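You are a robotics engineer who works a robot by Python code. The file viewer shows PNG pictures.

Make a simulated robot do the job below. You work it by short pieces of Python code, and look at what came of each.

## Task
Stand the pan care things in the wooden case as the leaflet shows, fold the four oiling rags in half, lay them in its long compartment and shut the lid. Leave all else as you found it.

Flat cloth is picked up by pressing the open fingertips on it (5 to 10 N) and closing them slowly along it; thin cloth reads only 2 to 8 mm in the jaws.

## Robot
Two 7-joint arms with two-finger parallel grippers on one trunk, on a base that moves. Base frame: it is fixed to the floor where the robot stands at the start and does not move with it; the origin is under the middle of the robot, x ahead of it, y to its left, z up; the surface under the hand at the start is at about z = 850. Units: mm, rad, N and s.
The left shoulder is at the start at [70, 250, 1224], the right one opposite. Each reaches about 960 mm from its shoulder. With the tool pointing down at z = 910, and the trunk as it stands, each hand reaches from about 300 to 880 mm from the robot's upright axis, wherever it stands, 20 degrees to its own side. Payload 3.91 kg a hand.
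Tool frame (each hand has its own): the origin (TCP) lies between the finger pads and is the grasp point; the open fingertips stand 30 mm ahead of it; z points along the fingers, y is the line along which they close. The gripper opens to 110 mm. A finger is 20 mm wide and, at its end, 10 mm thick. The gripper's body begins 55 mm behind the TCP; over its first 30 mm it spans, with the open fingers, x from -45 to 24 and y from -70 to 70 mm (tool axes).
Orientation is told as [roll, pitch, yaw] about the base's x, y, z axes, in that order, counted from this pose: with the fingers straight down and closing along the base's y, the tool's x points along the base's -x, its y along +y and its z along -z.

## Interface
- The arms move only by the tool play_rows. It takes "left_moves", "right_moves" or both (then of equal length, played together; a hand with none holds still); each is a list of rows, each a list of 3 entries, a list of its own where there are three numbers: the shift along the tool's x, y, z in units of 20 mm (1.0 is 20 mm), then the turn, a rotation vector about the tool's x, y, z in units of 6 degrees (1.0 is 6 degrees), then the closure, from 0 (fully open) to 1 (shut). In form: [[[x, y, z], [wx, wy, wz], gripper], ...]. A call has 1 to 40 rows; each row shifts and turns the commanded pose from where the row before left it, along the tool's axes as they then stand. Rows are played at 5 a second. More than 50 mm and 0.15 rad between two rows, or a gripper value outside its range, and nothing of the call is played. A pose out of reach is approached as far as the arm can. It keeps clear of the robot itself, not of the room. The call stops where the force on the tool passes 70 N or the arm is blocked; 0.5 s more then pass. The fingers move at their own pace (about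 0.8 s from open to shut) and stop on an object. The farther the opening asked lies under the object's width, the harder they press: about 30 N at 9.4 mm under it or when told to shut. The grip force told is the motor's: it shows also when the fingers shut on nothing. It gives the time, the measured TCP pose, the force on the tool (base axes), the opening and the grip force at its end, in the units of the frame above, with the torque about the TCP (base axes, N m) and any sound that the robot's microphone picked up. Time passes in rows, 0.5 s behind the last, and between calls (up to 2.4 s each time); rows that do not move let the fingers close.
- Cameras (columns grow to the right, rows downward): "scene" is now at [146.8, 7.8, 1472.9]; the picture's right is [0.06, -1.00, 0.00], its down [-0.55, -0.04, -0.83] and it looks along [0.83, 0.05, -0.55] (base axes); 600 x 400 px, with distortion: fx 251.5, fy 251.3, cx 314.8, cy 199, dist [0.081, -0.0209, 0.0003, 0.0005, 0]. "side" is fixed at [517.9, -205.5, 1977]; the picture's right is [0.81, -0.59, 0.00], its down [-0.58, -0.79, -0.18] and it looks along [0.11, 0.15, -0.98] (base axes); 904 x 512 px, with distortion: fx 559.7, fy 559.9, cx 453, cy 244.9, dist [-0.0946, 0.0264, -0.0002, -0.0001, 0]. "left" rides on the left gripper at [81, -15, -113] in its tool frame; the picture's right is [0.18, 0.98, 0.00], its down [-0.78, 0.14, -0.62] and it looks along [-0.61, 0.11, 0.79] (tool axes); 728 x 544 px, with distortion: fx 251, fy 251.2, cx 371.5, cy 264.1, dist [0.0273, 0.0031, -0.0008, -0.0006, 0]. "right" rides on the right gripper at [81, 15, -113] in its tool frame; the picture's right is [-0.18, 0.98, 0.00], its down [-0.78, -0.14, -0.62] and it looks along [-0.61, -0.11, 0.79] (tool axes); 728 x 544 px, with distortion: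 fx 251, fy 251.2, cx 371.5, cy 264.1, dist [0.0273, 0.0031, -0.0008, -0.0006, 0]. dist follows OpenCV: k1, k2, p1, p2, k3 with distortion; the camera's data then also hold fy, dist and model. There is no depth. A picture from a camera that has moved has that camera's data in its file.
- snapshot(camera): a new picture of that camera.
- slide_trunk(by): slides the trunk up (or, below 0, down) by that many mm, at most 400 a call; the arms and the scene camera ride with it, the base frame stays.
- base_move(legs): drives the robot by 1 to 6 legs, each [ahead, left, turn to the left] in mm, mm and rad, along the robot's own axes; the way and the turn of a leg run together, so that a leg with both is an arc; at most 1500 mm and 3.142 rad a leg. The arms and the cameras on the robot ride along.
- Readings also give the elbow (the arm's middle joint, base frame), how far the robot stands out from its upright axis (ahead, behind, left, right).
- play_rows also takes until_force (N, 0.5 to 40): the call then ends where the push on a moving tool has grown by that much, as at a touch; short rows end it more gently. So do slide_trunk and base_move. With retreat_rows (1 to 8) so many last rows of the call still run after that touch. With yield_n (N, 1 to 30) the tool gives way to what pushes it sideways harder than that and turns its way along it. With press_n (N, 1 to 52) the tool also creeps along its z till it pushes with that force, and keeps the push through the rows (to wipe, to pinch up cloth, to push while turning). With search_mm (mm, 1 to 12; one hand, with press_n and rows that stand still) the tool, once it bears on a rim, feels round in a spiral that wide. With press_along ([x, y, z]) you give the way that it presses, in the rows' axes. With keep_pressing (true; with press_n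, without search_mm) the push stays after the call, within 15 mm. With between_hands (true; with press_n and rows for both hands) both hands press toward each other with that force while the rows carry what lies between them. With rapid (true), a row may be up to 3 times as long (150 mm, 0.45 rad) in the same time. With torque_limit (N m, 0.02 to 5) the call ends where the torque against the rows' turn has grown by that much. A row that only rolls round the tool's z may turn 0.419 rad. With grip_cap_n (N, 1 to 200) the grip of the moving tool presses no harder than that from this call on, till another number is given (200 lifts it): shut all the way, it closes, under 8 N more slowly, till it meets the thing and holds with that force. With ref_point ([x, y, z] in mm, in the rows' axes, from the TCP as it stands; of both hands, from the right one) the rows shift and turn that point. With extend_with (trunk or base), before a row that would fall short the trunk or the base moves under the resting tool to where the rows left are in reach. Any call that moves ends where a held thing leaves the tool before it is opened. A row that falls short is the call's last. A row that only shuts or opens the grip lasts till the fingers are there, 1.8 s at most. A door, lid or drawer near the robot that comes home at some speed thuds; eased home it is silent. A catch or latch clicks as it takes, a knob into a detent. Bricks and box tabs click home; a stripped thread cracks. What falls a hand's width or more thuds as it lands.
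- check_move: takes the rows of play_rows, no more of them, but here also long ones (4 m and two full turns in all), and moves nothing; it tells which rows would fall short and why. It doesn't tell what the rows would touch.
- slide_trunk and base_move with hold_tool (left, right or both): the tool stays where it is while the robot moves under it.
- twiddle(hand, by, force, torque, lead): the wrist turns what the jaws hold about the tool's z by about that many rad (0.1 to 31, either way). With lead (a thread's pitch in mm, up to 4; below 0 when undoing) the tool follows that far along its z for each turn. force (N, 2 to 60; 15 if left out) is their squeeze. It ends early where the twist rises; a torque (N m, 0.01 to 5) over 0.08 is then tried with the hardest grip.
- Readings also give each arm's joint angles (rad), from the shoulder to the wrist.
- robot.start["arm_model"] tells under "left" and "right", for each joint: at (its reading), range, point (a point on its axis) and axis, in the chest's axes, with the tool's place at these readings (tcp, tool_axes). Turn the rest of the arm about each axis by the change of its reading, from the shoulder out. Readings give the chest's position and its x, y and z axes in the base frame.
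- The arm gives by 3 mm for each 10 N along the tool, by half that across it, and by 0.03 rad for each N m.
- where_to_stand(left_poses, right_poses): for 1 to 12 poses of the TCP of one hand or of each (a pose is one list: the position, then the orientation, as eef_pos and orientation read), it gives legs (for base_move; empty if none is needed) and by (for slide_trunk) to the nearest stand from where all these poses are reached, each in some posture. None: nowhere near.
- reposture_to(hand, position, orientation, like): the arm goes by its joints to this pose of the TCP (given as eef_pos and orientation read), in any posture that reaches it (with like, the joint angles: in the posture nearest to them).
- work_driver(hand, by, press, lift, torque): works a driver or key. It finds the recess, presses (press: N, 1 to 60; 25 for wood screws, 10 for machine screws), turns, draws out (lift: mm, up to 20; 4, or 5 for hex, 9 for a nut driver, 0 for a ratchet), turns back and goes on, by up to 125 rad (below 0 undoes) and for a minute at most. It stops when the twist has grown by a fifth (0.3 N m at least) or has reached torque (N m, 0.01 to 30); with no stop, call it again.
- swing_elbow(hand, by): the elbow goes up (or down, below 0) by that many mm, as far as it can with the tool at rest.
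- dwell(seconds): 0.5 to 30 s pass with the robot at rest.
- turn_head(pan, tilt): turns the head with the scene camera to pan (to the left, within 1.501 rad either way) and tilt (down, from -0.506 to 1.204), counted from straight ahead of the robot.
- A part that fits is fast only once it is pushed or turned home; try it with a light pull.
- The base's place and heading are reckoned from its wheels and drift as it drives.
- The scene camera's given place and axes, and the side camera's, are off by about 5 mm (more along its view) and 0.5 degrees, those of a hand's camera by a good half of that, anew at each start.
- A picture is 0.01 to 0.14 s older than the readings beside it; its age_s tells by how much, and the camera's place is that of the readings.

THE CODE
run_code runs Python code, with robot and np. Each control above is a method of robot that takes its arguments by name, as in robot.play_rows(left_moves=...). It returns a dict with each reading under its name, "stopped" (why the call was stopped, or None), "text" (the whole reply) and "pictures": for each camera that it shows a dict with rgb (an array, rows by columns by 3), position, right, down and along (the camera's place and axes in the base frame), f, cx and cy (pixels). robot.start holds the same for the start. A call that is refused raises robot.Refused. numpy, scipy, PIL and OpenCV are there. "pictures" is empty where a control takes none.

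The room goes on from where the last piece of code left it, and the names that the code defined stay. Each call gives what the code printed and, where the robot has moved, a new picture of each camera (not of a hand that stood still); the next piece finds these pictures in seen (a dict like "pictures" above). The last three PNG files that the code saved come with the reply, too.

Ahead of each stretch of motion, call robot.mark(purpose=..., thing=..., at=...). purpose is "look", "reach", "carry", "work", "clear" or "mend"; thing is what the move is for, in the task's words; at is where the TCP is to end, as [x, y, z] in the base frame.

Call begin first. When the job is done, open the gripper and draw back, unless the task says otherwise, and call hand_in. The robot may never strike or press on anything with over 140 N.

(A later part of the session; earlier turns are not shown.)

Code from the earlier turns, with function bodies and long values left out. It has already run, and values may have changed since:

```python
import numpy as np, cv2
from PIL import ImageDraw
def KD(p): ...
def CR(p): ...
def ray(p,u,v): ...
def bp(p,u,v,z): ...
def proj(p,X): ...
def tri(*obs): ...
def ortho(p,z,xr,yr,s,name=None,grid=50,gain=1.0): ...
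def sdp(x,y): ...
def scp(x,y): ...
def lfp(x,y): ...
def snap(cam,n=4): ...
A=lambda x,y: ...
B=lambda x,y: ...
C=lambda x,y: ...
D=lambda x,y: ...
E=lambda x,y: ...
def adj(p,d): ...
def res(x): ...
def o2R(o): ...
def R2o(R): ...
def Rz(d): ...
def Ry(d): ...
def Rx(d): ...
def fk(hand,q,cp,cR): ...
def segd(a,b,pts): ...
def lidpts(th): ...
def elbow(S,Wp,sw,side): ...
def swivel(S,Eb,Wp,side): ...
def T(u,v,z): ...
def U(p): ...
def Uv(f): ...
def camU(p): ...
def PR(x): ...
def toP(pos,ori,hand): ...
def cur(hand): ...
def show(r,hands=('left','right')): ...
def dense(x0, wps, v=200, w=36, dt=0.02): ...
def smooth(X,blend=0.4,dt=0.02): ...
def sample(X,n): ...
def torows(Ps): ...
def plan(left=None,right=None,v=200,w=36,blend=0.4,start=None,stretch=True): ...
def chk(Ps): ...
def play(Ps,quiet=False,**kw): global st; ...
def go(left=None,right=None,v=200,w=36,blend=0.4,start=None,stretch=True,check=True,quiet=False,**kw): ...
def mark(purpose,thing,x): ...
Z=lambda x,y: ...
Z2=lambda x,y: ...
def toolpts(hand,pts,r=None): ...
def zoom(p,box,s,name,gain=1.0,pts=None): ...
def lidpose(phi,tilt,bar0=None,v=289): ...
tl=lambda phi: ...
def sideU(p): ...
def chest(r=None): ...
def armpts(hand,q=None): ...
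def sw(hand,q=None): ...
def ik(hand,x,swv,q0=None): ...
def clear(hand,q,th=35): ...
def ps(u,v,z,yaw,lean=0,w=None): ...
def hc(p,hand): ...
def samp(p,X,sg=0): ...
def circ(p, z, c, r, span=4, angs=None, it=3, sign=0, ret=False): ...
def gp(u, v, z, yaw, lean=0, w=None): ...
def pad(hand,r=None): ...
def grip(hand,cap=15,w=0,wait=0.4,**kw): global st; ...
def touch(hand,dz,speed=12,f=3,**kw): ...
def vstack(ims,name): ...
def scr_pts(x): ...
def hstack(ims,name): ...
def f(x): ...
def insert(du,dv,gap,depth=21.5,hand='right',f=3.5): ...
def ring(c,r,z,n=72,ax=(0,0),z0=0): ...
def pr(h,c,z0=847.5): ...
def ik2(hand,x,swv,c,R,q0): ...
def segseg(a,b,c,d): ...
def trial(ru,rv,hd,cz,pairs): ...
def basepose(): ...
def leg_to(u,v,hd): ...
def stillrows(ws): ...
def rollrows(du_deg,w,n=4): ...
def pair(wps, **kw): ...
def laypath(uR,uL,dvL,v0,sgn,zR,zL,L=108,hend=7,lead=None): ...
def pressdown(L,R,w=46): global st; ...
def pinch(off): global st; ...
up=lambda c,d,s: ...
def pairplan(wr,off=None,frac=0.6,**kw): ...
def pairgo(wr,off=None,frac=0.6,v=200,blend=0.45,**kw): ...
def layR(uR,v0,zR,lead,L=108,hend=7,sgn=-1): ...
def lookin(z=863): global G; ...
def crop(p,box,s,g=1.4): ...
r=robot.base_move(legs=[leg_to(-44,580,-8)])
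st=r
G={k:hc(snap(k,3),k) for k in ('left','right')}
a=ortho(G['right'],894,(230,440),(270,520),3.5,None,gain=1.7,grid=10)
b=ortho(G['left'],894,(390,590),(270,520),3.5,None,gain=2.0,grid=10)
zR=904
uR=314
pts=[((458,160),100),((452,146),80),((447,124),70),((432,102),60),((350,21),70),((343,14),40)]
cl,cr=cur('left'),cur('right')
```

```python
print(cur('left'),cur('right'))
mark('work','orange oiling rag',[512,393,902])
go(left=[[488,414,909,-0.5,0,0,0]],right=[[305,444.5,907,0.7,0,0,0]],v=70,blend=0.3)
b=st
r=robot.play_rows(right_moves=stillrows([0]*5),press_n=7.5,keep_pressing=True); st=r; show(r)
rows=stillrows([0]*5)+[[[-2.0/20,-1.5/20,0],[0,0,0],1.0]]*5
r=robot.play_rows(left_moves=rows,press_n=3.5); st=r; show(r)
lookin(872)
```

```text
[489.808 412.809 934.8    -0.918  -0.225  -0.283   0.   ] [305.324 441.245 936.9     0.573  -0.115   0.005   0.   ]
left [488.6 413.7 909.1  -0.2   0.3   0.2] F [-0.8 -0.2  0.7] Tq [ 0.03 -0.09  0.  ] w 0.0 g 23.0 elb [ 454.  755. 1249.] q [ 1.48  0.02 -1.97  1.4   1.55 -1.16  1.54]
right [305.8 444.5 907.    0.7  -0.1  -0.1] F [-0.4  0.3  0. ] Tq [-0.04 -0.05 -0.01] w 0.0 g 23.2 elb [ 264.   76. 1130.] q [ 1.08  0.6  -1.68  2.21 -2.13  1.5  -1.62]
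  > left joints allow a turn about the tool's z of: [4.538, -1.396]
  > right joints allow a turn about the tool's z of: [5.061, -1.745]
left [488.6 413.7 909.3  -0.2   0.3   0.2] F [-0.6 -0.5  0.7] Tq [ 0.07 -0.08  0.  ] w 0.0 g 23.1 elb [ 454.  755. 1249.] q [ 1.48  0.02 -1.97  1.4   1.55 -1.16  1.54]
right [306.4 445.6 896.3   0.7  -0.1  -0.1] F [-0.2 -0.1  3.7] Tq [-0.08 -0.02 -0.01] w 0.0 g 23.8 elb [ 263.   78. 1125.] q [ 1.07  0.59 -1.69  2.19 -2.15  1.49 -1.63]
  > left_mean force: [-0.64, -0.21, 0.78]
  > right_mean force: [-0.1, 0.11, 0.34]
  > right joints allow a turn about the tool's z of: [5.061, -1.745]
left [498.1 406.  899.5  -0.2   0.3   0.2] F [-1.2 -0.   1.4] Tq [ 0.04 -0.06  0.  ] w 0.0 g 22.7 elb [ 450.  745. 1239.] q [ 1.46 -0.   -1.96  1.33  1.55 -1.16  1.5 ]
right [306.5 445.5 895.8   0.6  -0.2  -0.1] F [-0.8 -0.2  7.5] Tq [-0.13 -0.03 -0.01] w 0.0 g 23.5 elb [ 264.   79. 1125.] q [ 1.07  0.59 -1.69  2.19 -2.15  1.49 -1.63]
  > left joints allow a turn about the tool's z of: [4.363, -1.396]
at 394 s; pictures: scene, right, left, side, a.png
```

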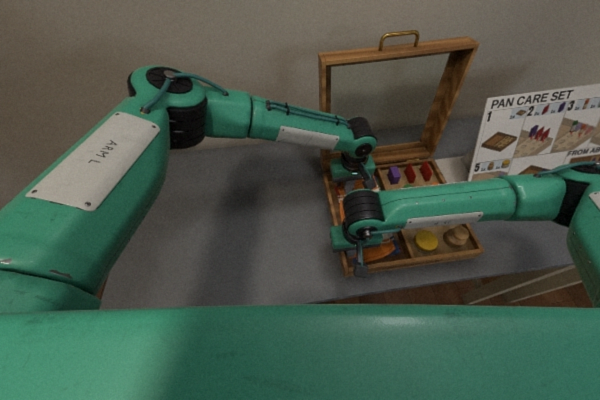

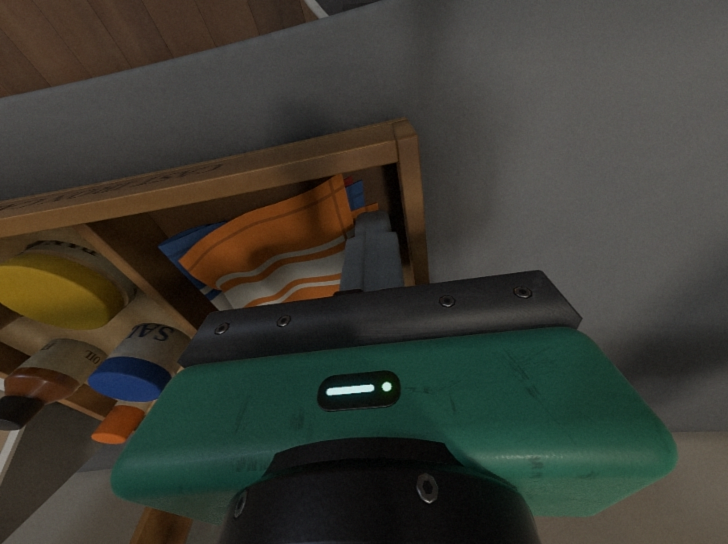

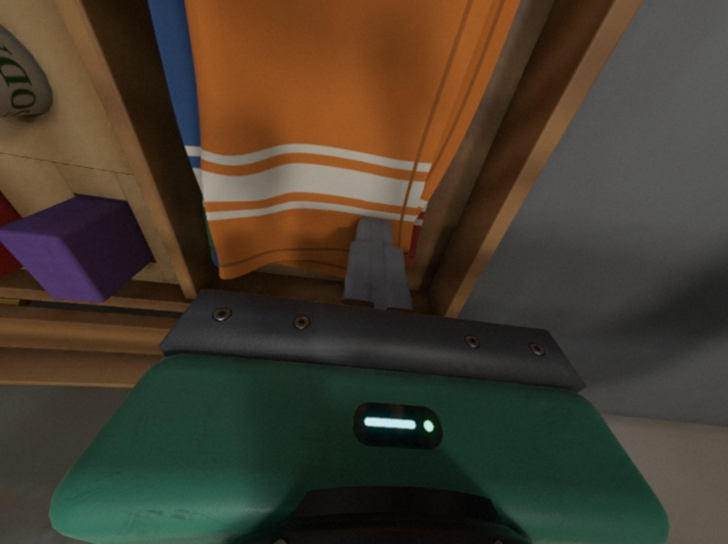

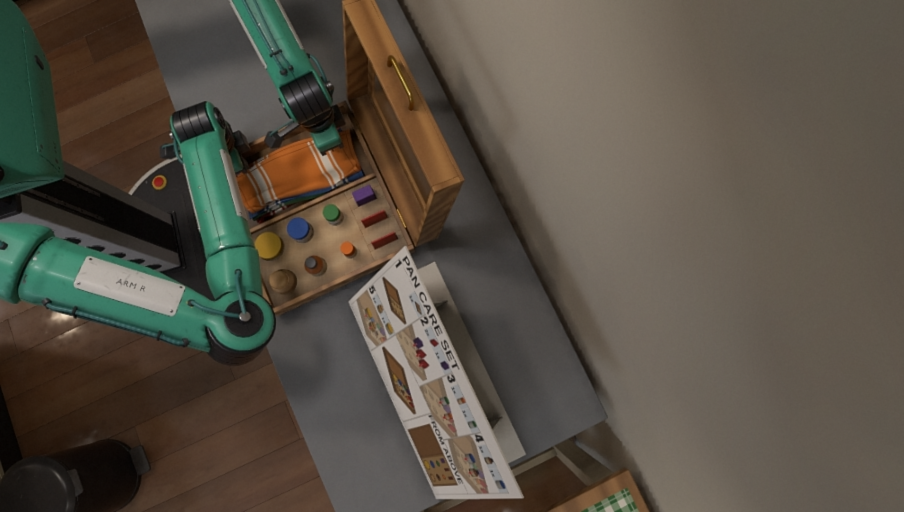

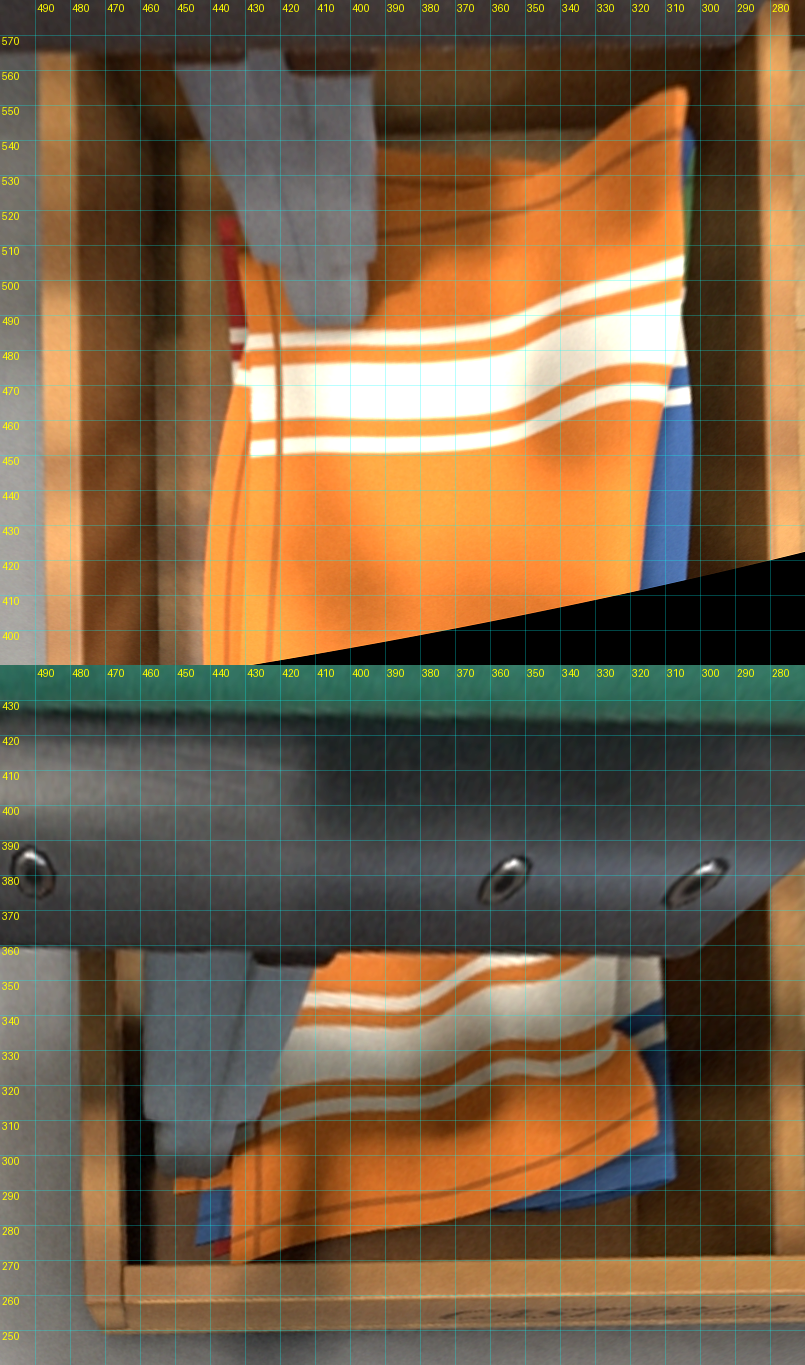

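```python
rows=[[[-2.0/20,-1.3/20,0],[0,0,0],1.0]]*5
r=robot.play_rows(left_moves=rows,press_n=2.0); st=r; show(r)
lookin(872)
```

```text
left [508.2 399.6 898.8  -0.2   0.3   0.2] F [-1.6  0.4  2.1] Tq [ 0.05 -0.07  0.  ] w 0.0 g 23.5 elb [ 448.  738. 1235.] q [ 1.45 -0.02 -1.96  1.28  1.56 -1.17  1.47]
right [306.6 445.5 895.8   0.6  -0.2  -0.1] F [-0.8 -0.4  7.5] Tq [-0.12 -0.03 -0.01] w 0.0 g 23.5 elb [ 264.   79. 1125.] q [ 1.07  0.59 -1.69  2.19 -2.15  1.49 -1.63]
  > left joints allow a turn about the tool's z of: [4.363, -1.571]
at 396 s; pictures: scene, left, side, a.png
```

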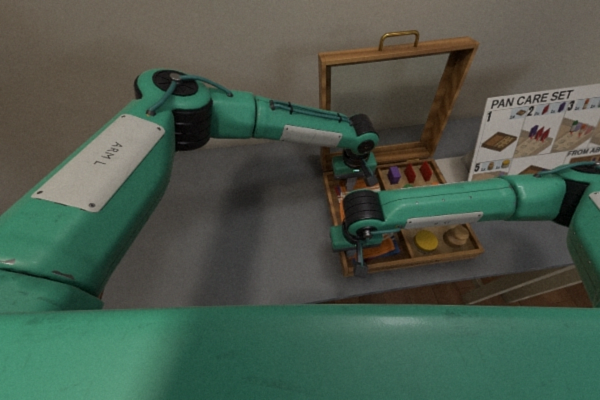

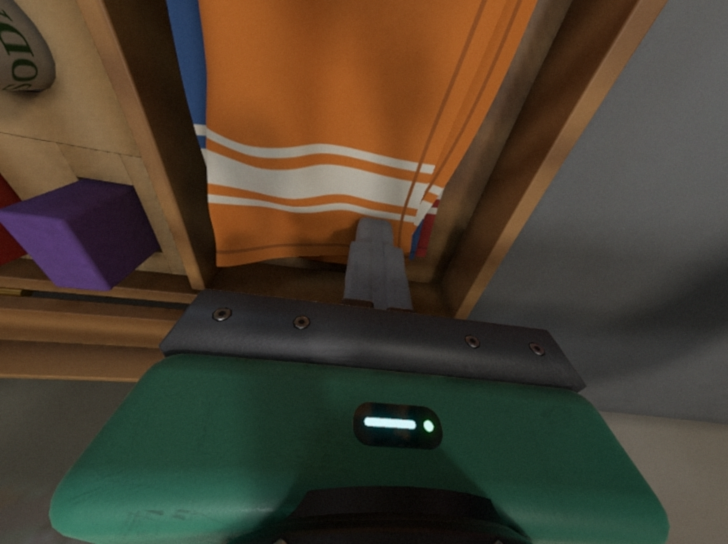

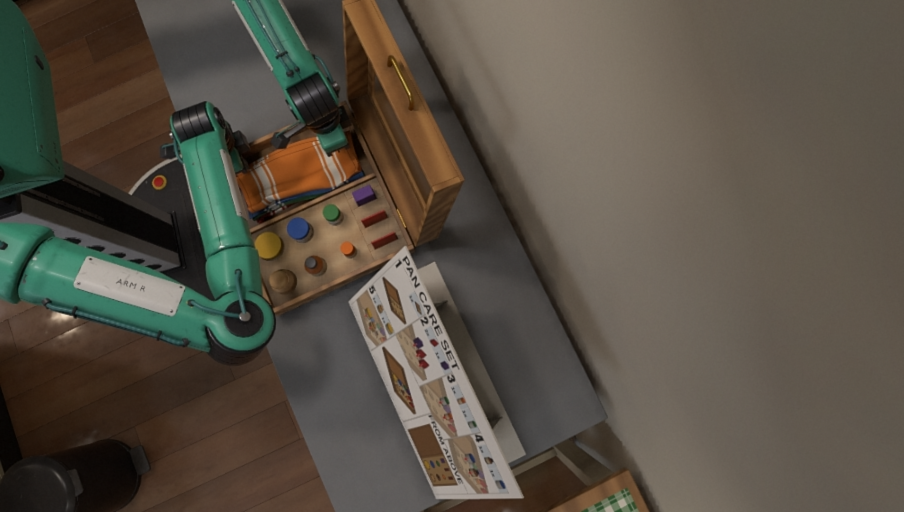

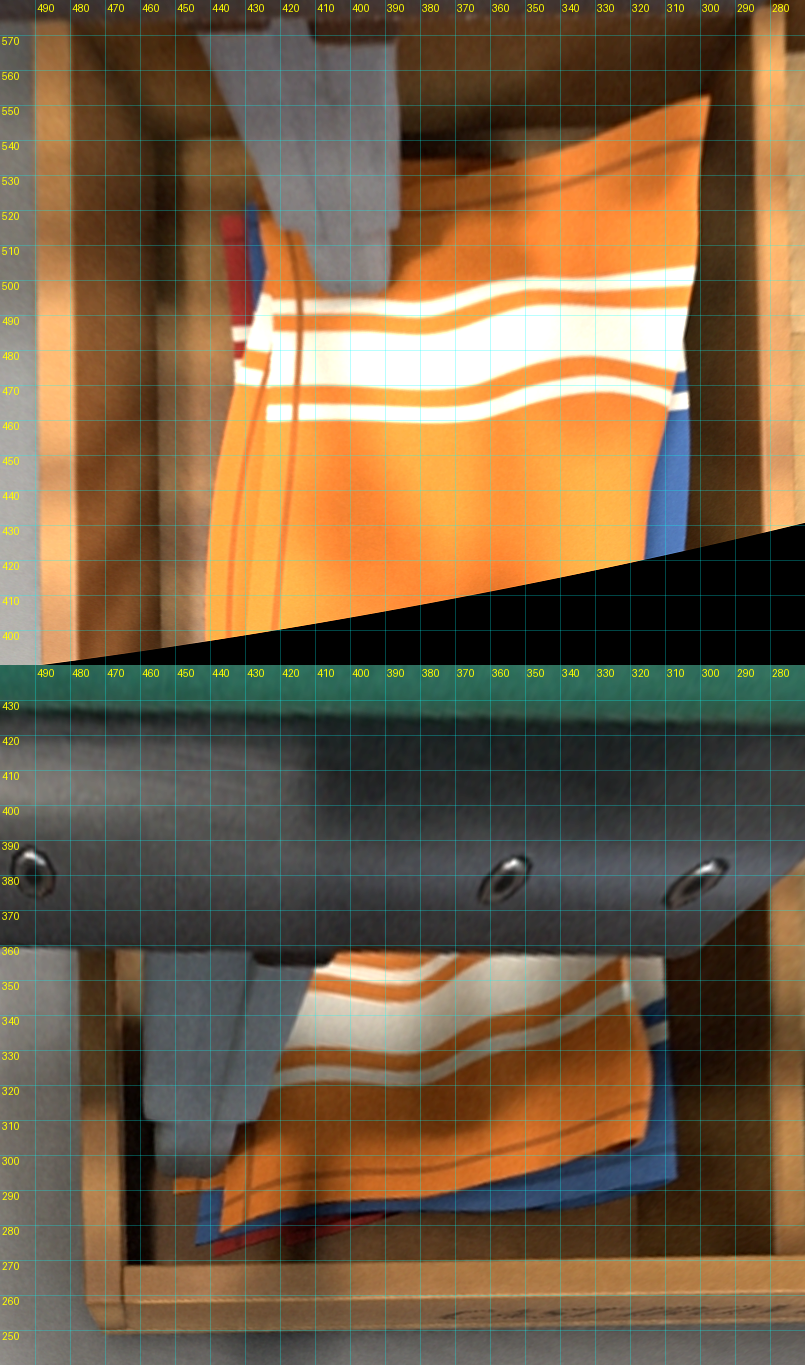

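```python
rows=[[[-2.0/20,-1.0/20,0],[0,0,0],1.0]]*3
r=robot.play_rows(left_moves=rows,press_n=2.0); st=r; show(r)
cl,cr=cur('left'),cur('right')
mark('clear','orange oiling rag',[500,385,1000])
go(left=[up(cl,[0,0,25],60),([500,385,1000,0,0,0,30],140)],right=[up(cr,[0,0,35],60),([316,400,1005,0,0,0,30],140)],blend=0.35)
lookin(872)
```

```text
left [513.8 396.7 898.6  -0.2   0.3   0.2] F [-1.8  0.7  2.5] Tq [ 0.01 -0.03  0.  ] w 0.0 g 23.3 elb [ 448.  735. 1233.] q [ 1.44 -0.03 -1.95  1.25  1.56 -1.17  1.44]
right [306.6 445.5 895.9   0.6  -0.2  -0.1] F [-0.5 -0.1  6.7] Tq [-0.13 -0.05  0.  ] w 0.0 g 23.2 elb [ 264.   79. 1125.] q [ 1.07  0.59 -1.69  2.19 -2.15  1.49 -1.63]
  > left joints allow a turn about the tool's z of: [4.363, -1.571]
left [500.9 385.2 999.8   0.   -0.2   0.2] F [-0.5 -0.4  0.4] Tq [ 0.06 -0.08  0.  ] w 30.6 g 0.1 elb [ 454.  741. 1294.] q [ 1.59 -0.01 -1.86  1.38  1.64 -1.29  1.52]
right [ 315.8  399.4 1002.     0.1    0.4    0. ] F [-0.2  0.4 -0.2] Tq [-0.05 -0.03  0.  ] w 30.2 g 0.2 elb [ 253.   35. 1190.] q [ 1.24  0.72 -1.55  2.33 -1.88  1.6  -1.68]
  > left joints allow a turn about the tool's z of: [4.363, -1.745]
  > right joints allow a turn about the tool's z of: [4.887, -1.396]
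at 399 s; pictures: scene, right, left, side, a.png
```

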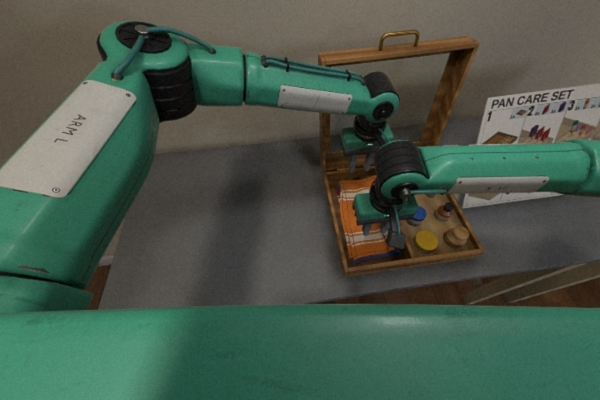

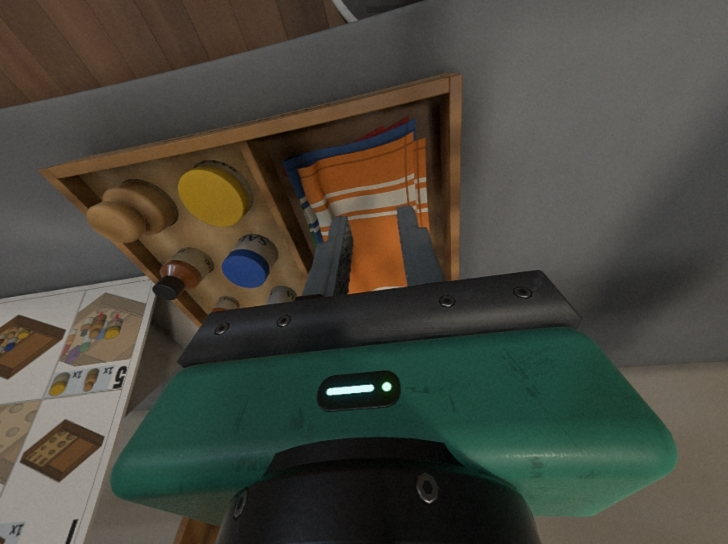

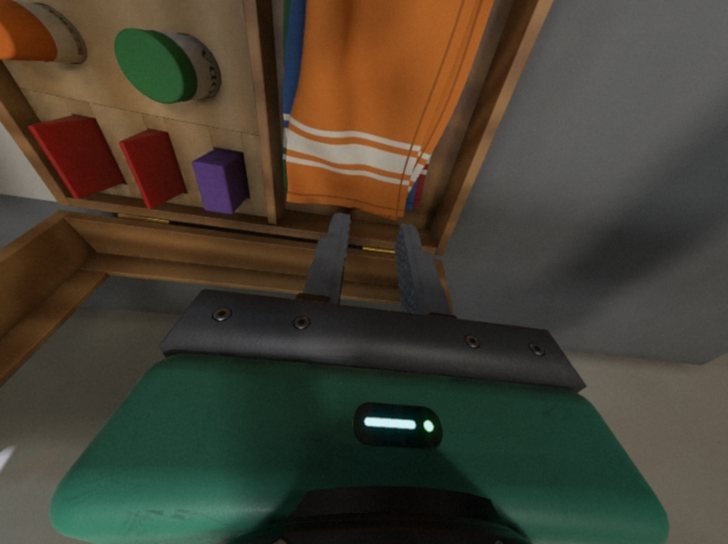

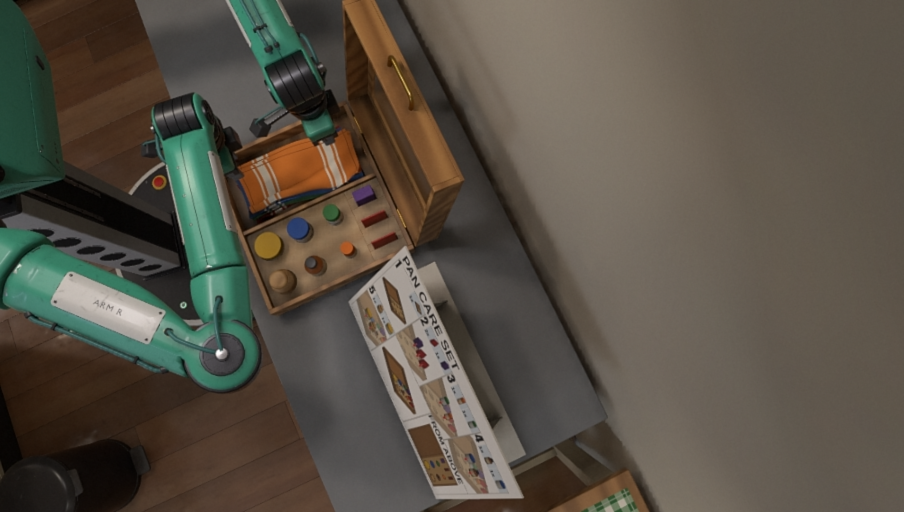

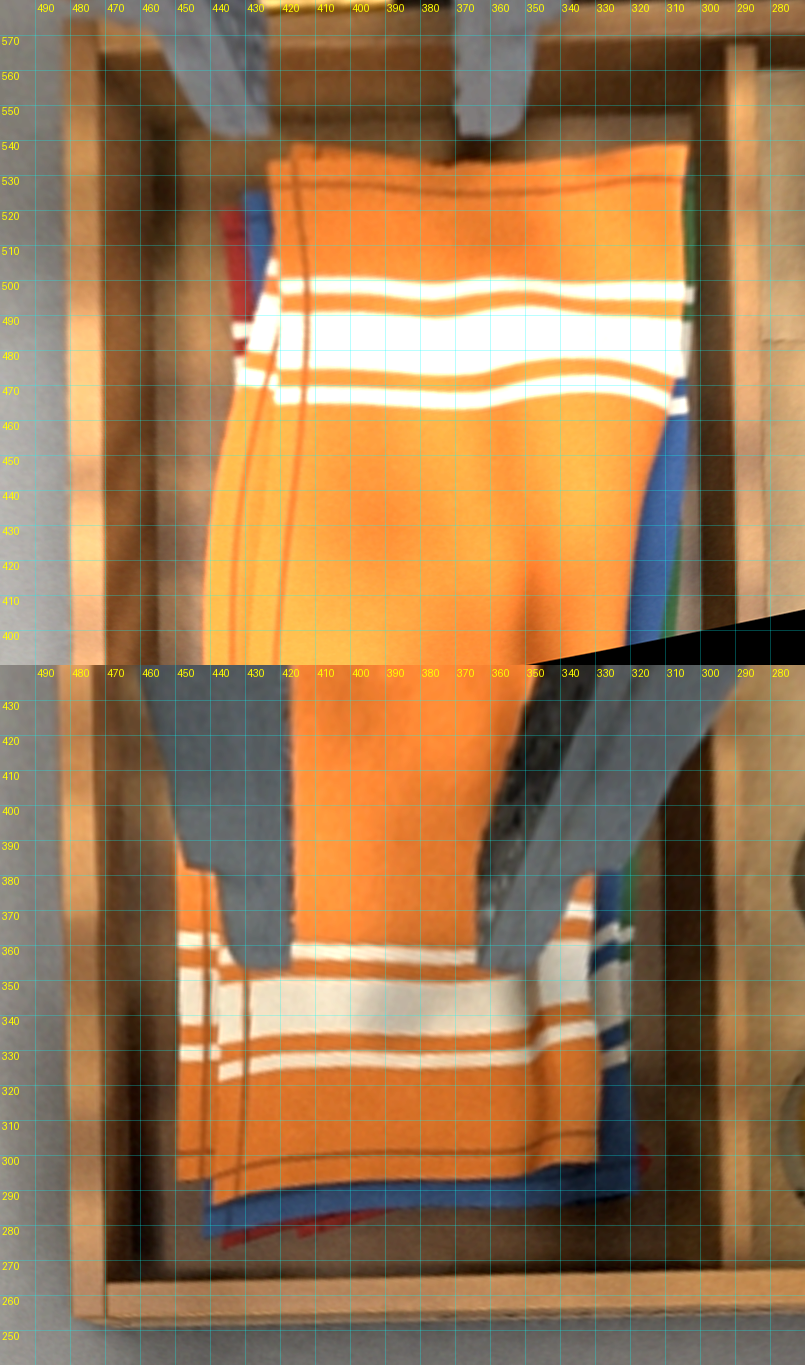

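```python
am=robot.start['arm_model']['right']; print(am if not isinstance(am,dict) else {k:(v if k!='joints' else [j['range'] for j in v]) for k,v in am.items()})
print(chest(), [k for k in st if 'stand' in k or 'reach' in k or 'chest' in k]); print(armpts('left')[0].round(),armpts('right')[0].round())
S=snap('scene',4); Sc=hc(S,'scene')
im=crop(S,(300,10,500,110),7,1.2); d=ImageDraw.Draw(im)
for dv in (-40,0,40):
    for v0,col in ((289,'red'),(299,'cyan')):
        x,y=proj(Sc,np.array([[648,v0+dv,1225.6]]))[0]; x=(x+0.5-300)*7; y=(y+0.5-10)*7; d.ellipse([x-3,y-3,x+3,y+3],outline=col)
im.save('a.png')
```

```text
{'at': [2.13628, 0.41486, -1.60535, 1.71531, -1.02974, 1.6818, -1.82893], 'range': [[-1.15192, 2.96706], [-0.40143, 2.56563], [-2.56563, 2.56563], [0.03491, 2.51327], [-2.86234, 2.86234], [-2.00713, 2.00713], [-3.00197, 3.00197]], 'point': [[65.7, -176.0, 0.3], [65.7, -251.6, 0.2], [158.2, -300.1, 59.4], [381.2, -394.8, 201.1], [426.3, -286.2, 225.1], [487.5, -43.9, 254.4], [487.8, -43.6, 199.4]], 'axis': [[0.0, -1.0, -0.0013], [0.5389, 0.0011, -0.8424], [0.7709, -0.4037, 0.4926], [-0.5268, 0.0305, 0.8494], [0.2433, 0.963, 0.1163], [-0.9694, 0.2454, -0.0038], [0.0051, 0.0045, -1.0]], 'slides': [False, False, False, False, False, False, False], 'tcp': [488.4, -43.0, 64.4], 'tool_axes': [[-0.9999, -0.0102, -0.0051], [-0.0102, 0.9999, 0.0044], [0.0051, 0.0045, -1.0]]}
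(array([ -37.324,  577.616, 1291.6  ]), array([[ 0.991,  0.134,  0.004],
       [-0.134,  0.991, -0.002],
       [-0.004,  0.001,  1.   ]])) ['stands out', 'chest position', 'chest axes']
[[  51.  740. 1292.]
 [  61.  815. 1293.]
 [ 180.  798. 1295.]
 [ 454.  738. 1294.]
 [ 481.  626. 1263.]
 [ 497.  385. 1192.]
 [ 497.  385. 1137.]] [[   4.  394. 1291.]
 [  -6.  319. 1291.]
 [  68.  229. 1262.]
 [ 254.   32. 1189.]
 [ 286.  148. 1186.]
 [ 313.  398. 1194.]
 [ 313.  398. 1139.]]
at 399 s; pictures: a.png
```

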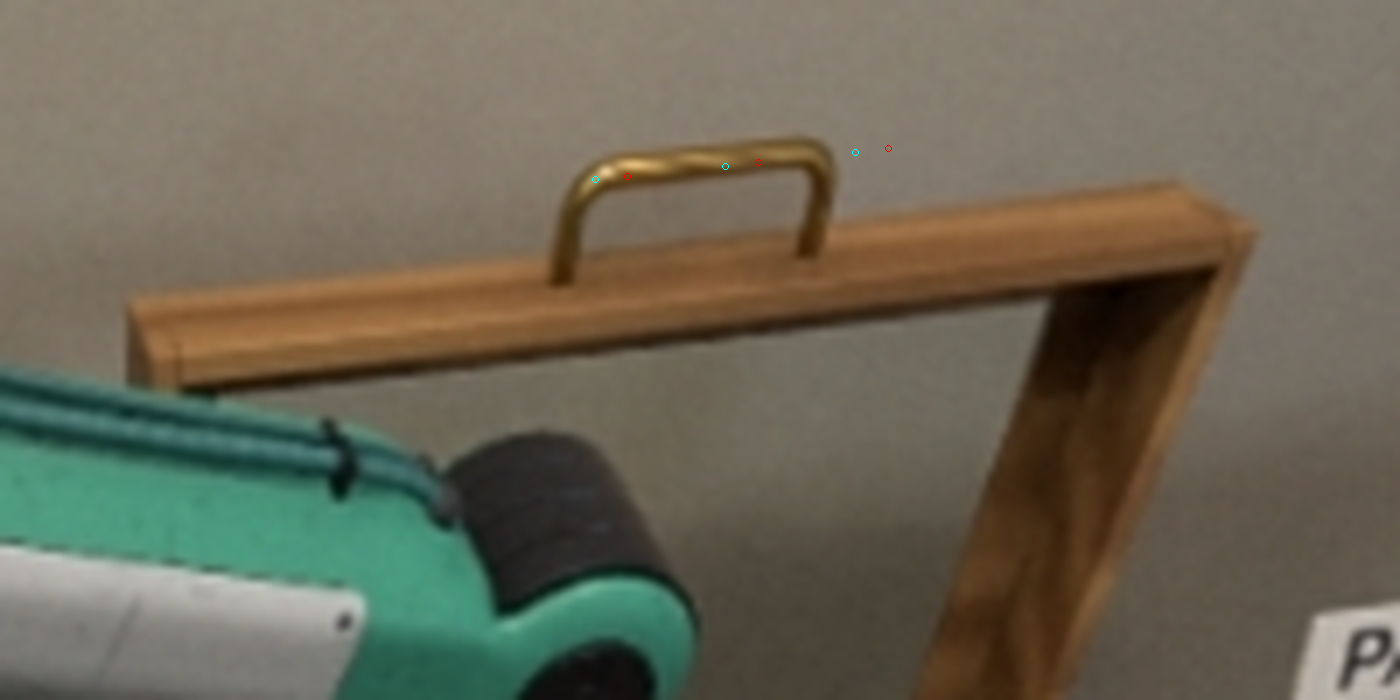

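```python
HING=np.array([565.,898.]); BAR0=np.array([648.7,303,1225.6])
def arc(t0,t1,v,phis): return [lidpose(p,t0+(t1-t0)*p/100,v=v) for p in phis]
def rowsof(hand,pts):
    X=np.array([cur(hand)]+pts,float); return torows(X)
for hand,v,t0,t1 in (('right',303,10,-10),('right',303,10,0),('left',297,-10,0),('left',297,0,0)):
    c=cur(hand)
    mid=[[400,350,1150,0,0,-40,45],[540,315,1285,0,t0/2,-80,45]] if hand=='right' else [[490,350,1150,0,0,-40,45],[540,315,1285,0,t0/2,-80,45]]
    pts=mid+[[655,v,1290,0,t0,-90,45]]+arc(t0,t1,v,range(0,101,10))
    t=robot.check_move(**{hand+'_moves':rowsof(hand,pts)})['text']; print(hand,t0,t1,':',t[:900],'\n')
print(st['stands out'])
```

```text
right 10 -10 : right hand would fall short: row 2, 3, 4, 5, 6, 7, 12, 13, 14 (row 2: the arm would meet the other arm; short by 132.0 mm and 0.471 rad; the last pose is in reach with the trunk moved by 50.0 mm; with extend_with the robot looks for a place from which the rows are in reach) 

right 10 0 : right hand would fall short: row 2, 3, 4, 5, 6, 7, 12, 13, 14 (row 2: the arm would meet the other arm; short by 132.0 mm and 0.471 rad; another posture of the arm reaches the last pose; with extend_with the robot looks for a place from which the rows are in reach) 

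left -10 0 : left hand would fall short: row 3, 4, 9, 10, 11, 12, 13, 14 (row 3: joint 2 at its end (1 is at the shoulder); short by 36.0 mm and 0.052 rad; the last pose is in reach with the trunk moved by -250.0 mm; with extend_with the robot looks for a place from which the rows are in reach) 

left 0 0 : left hand would fall short: row 3, 4, 5, 9, 10, 11, 12, 13, 14 (row 3: joint 2 at its end (1 is at the shoulder); short by 59.0 mm and 0.087 rad; the last pose is in reach with the trunk moved by -250.0 mm; with extend_with the robot looks for a place from which the rows are in reach) 

[610.0, 290.0, 310.0, 570.0]
at 399 s; pictures: scene, side
```

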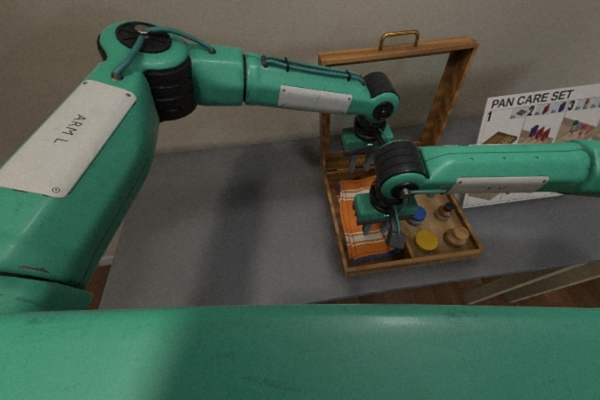

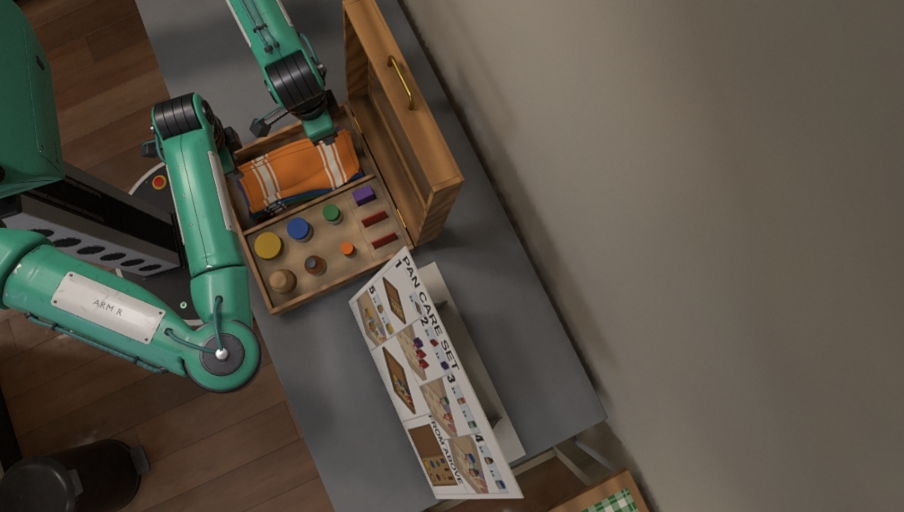

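```python
for dz in (0,60,110,150):
  for t0,t1 in ((10,-15),(10,-5)):
    v=303
    pts=[[380,370,1150,0,0,-20,45],[450,335,1240,0,3,-50,45],[540,315,1285,0,t0/2,-80,45],[655,v,1290,0,t0,-90,45]]+arc(t0,t1,v,range(0,101,10))
    pts=np.array(pts,float); pts[:,2]-=dz
    L=[[480,540,1020,0,0,0,60],[450,680,1020,0,0,0,90]]+[[420,780,1000,0,0,0,110]]*(len(pts)-2)
    t=robot.check_move(right_moves=rowsof('right',list(pts)),left_moves=rowsof('left',L))['text']; print(dz,t0,t1,':',t[:500],'\n')
```

```text
0 10 -15 : right hand would fall short: row 12, 13, 14, 15 (row 12: joint 4 at its end (1 is at the shoulder); short by 17.0 mm and 0.017 rad; the last pose is in reach with the trunk moved by 50.0 mm; with extend_with the robot looks for a place from which the rows are in reach) 

0 10 -5 : right hand would fall short: row 13, 14, 15 (row 13: joint 4 at its end (1 is at the shoulder); short by 37.0 mm and 0.017 rad; the last pose is in reach with the trunk moved by 50.0 mm; with extend_with the robot looks for a place from which the rows are in reach) 

60 10 -15 : right hand would fall short: row 12, 13, 14, 15 (row 12: joint 4 at its end (1 is at the shoulder); short by 11.0 mm and 0.017 rad; another posture of the arm reaches the last pose; with extend_with the robot looks for a place from which the rows are in reach) 

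60 10 -5 : every row is in reach 

110 10 -15 : every row is in reach 

110 10 -5 : every row is in reach 

150 10 -15 : every row is in reach 

150 10 -5 : every row is in reach
at 399 s; pictures: scene, side
```

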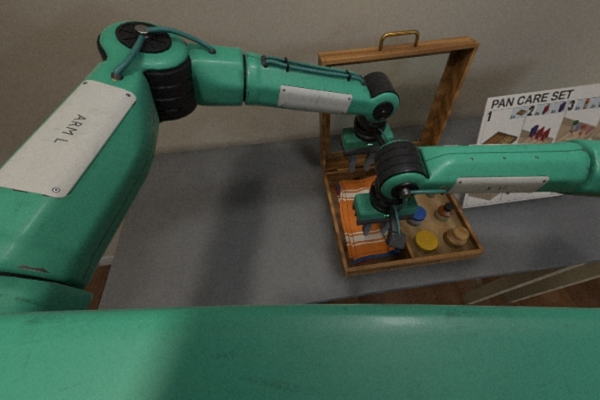

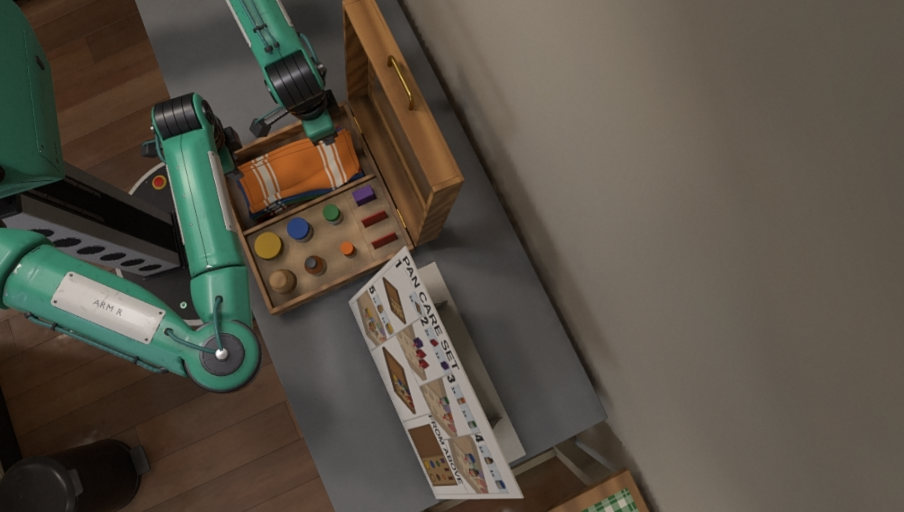

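```python
mark('reach','lid of the wooden case',[651,303,1240])
r=robot.slide_trunk(by=120); st=r; show(r)
Ps=plan(right=[[375,375,1175,0,0,-20,45],[450,335,1245,0,3,-50,45],[545,312,1292,0,6,-80,45],[625,303,1300,0,10,-90,45],([657,303,1278,0,10,-90,45],90)],
        left=[([480,540,1120,0,0,0,60],260),([440,680,1115,0,0,0,90],220),([400,780,1110,0,0,0,110],120)],blend=0.5,stretch=False,v=190)
c=chk(Ps); print(c)
if c.startswith('every row'):
    play(Ps)
    P=snap('right',3); Pc=hc(P,'right')
    im=crop(P,(230,60,530,330),4,1.3); d=ImageDraw.Draw(im)
    for dv in (-40,-20,0,20,40):
        x,y=proj(Pc,np.array([BAR0+[0,dv,0]]))[0]; x=(x+0.5-230)*4; y=(y+0.5-60)*4; d.ellipse([x-4,y-4,x+4,y+4],outline='cyan')
    im.save('a.png')
```

```text
left [ 500.9  384.6 1118.7    0.    -0.2    0.2] F [-0.4 -0.5  0.5] Tq [ 0.05 -0.05 -0.01] w 30.6 g 0.1 elb [ 454.  741. 1413.] q [ 1.59 -0.01 -1.86  1.38  1.64 -1.29  1.52]
right [ 316.9  399.1 1121.2    0.2    0.4    0. ] F [-0.1  0.6 -0.5] Tq [-0.08 -0.01  0.  ] w 30.2 g 0.0 elb [ 254.   35. 1309.] q [ 1.24  0.72 -1.54  2.33 -1.88  1.6  -1.68]
every row is in reach
left [ 401.7  779.9 1110.7   -0.3    0.    -0.4] F [-0.5 -0.4  0.5] Tq [ 0.06 -0.07  0.  ] w 107.7 g 0.1 elb [ 323. 1120. 1434.] q [ 1.74  1.03 -2.11  2.3   1.36 -1.21  1.41]
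right [ 655.1  304.9 1280.1   -0.3    9.8  -89.7] F [-0.2  0.2 -0.2] Tq [-0.02 -0.02  0.  ] w 46.2 g 0.1 elb [ 349.  143. 1445.] q [ 1.67  0.38 -1.58  1.03 -1.43  1.78 -1.05]
  > left joints allow a turn about the tool's z of: [4.363, -1.571]
  > right joints allow a turn about the tool's z of: [4.014, -1.92]
at 406 s; pictures: scene, right, left, side, a.png
```

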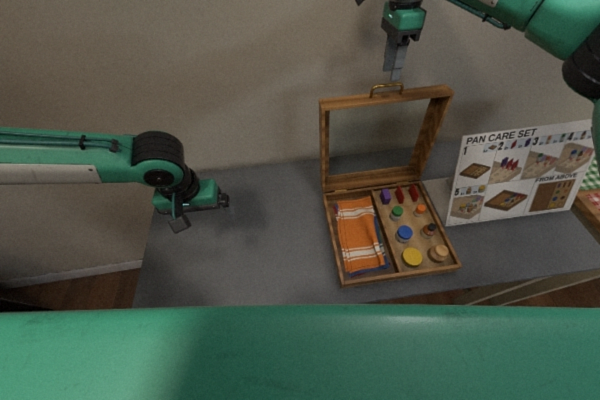

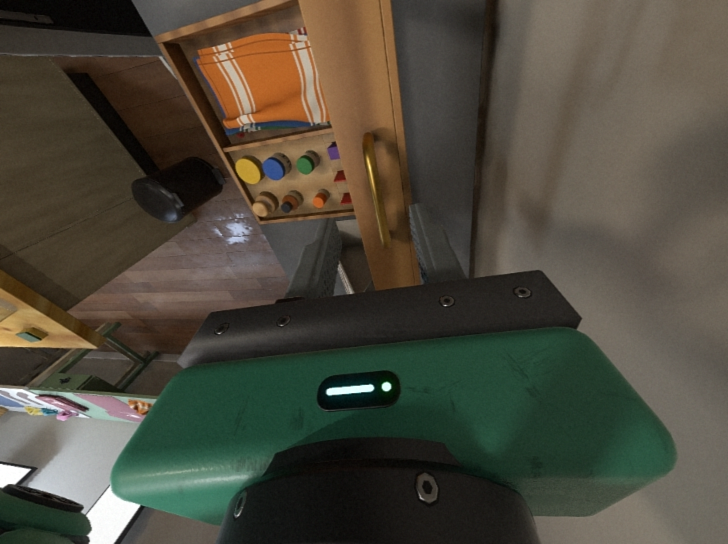

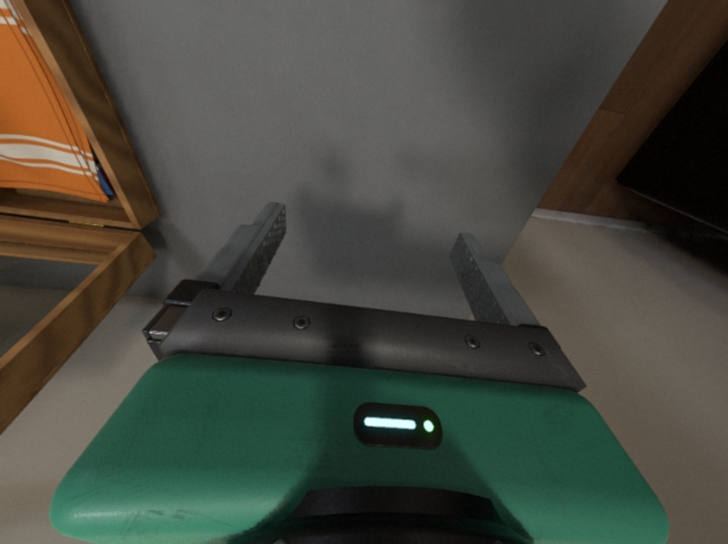

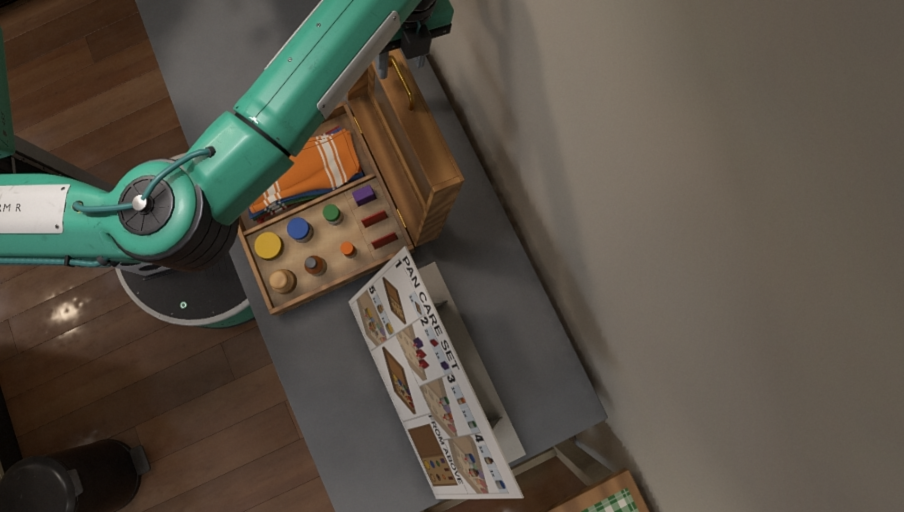

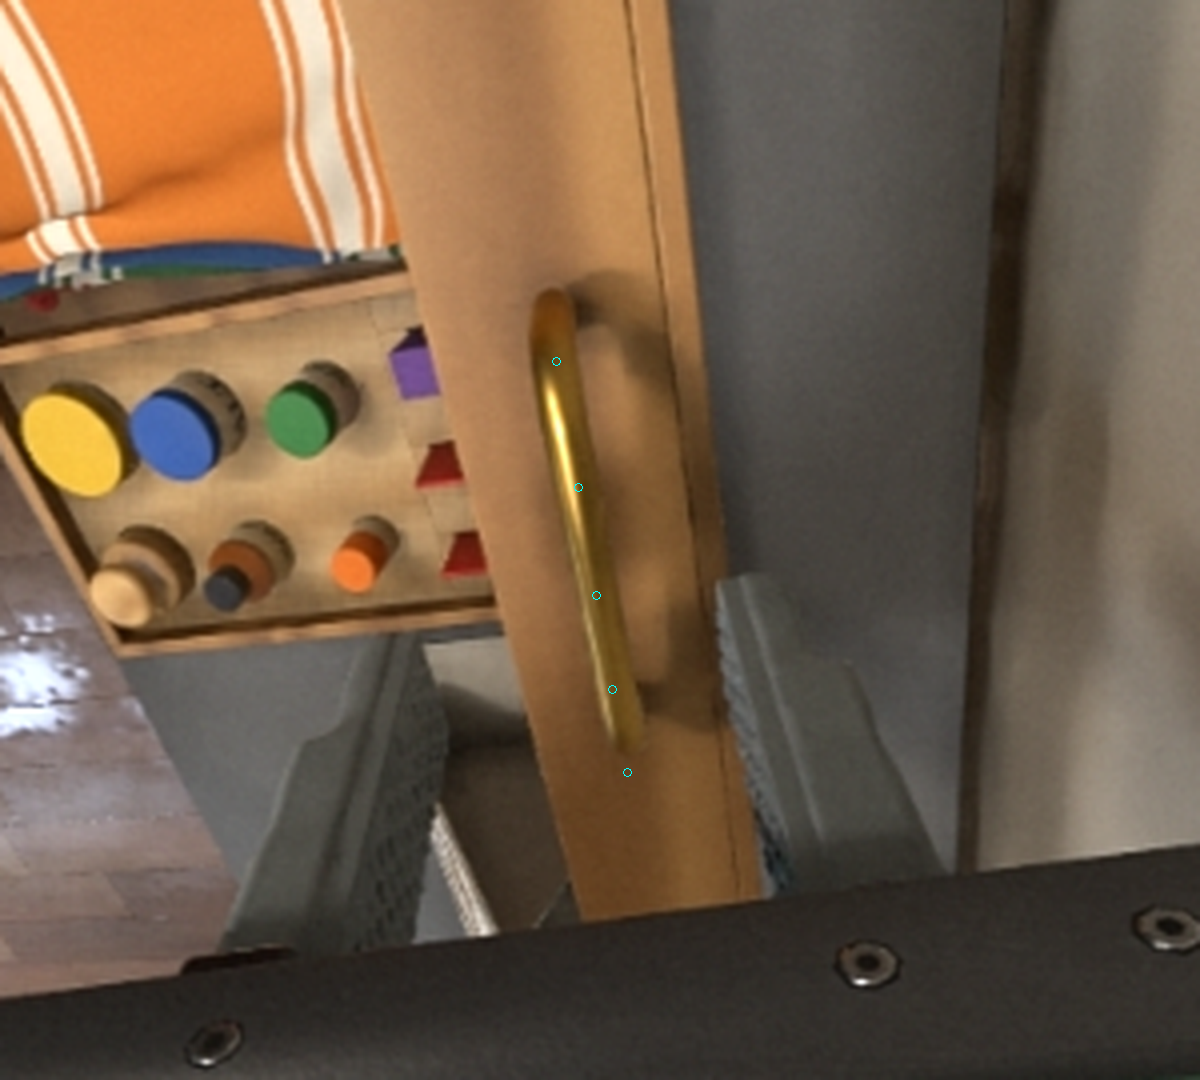

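```python
S=snap('scene',6); D=snap('side',6)
crop(S,(310,110,600,300),6,1.3).save('a.png')
crop(D,(200,120,540,510),4,1.3).save('b.png')
```

```text
at 406 s; pictures: a.png, b.png
```

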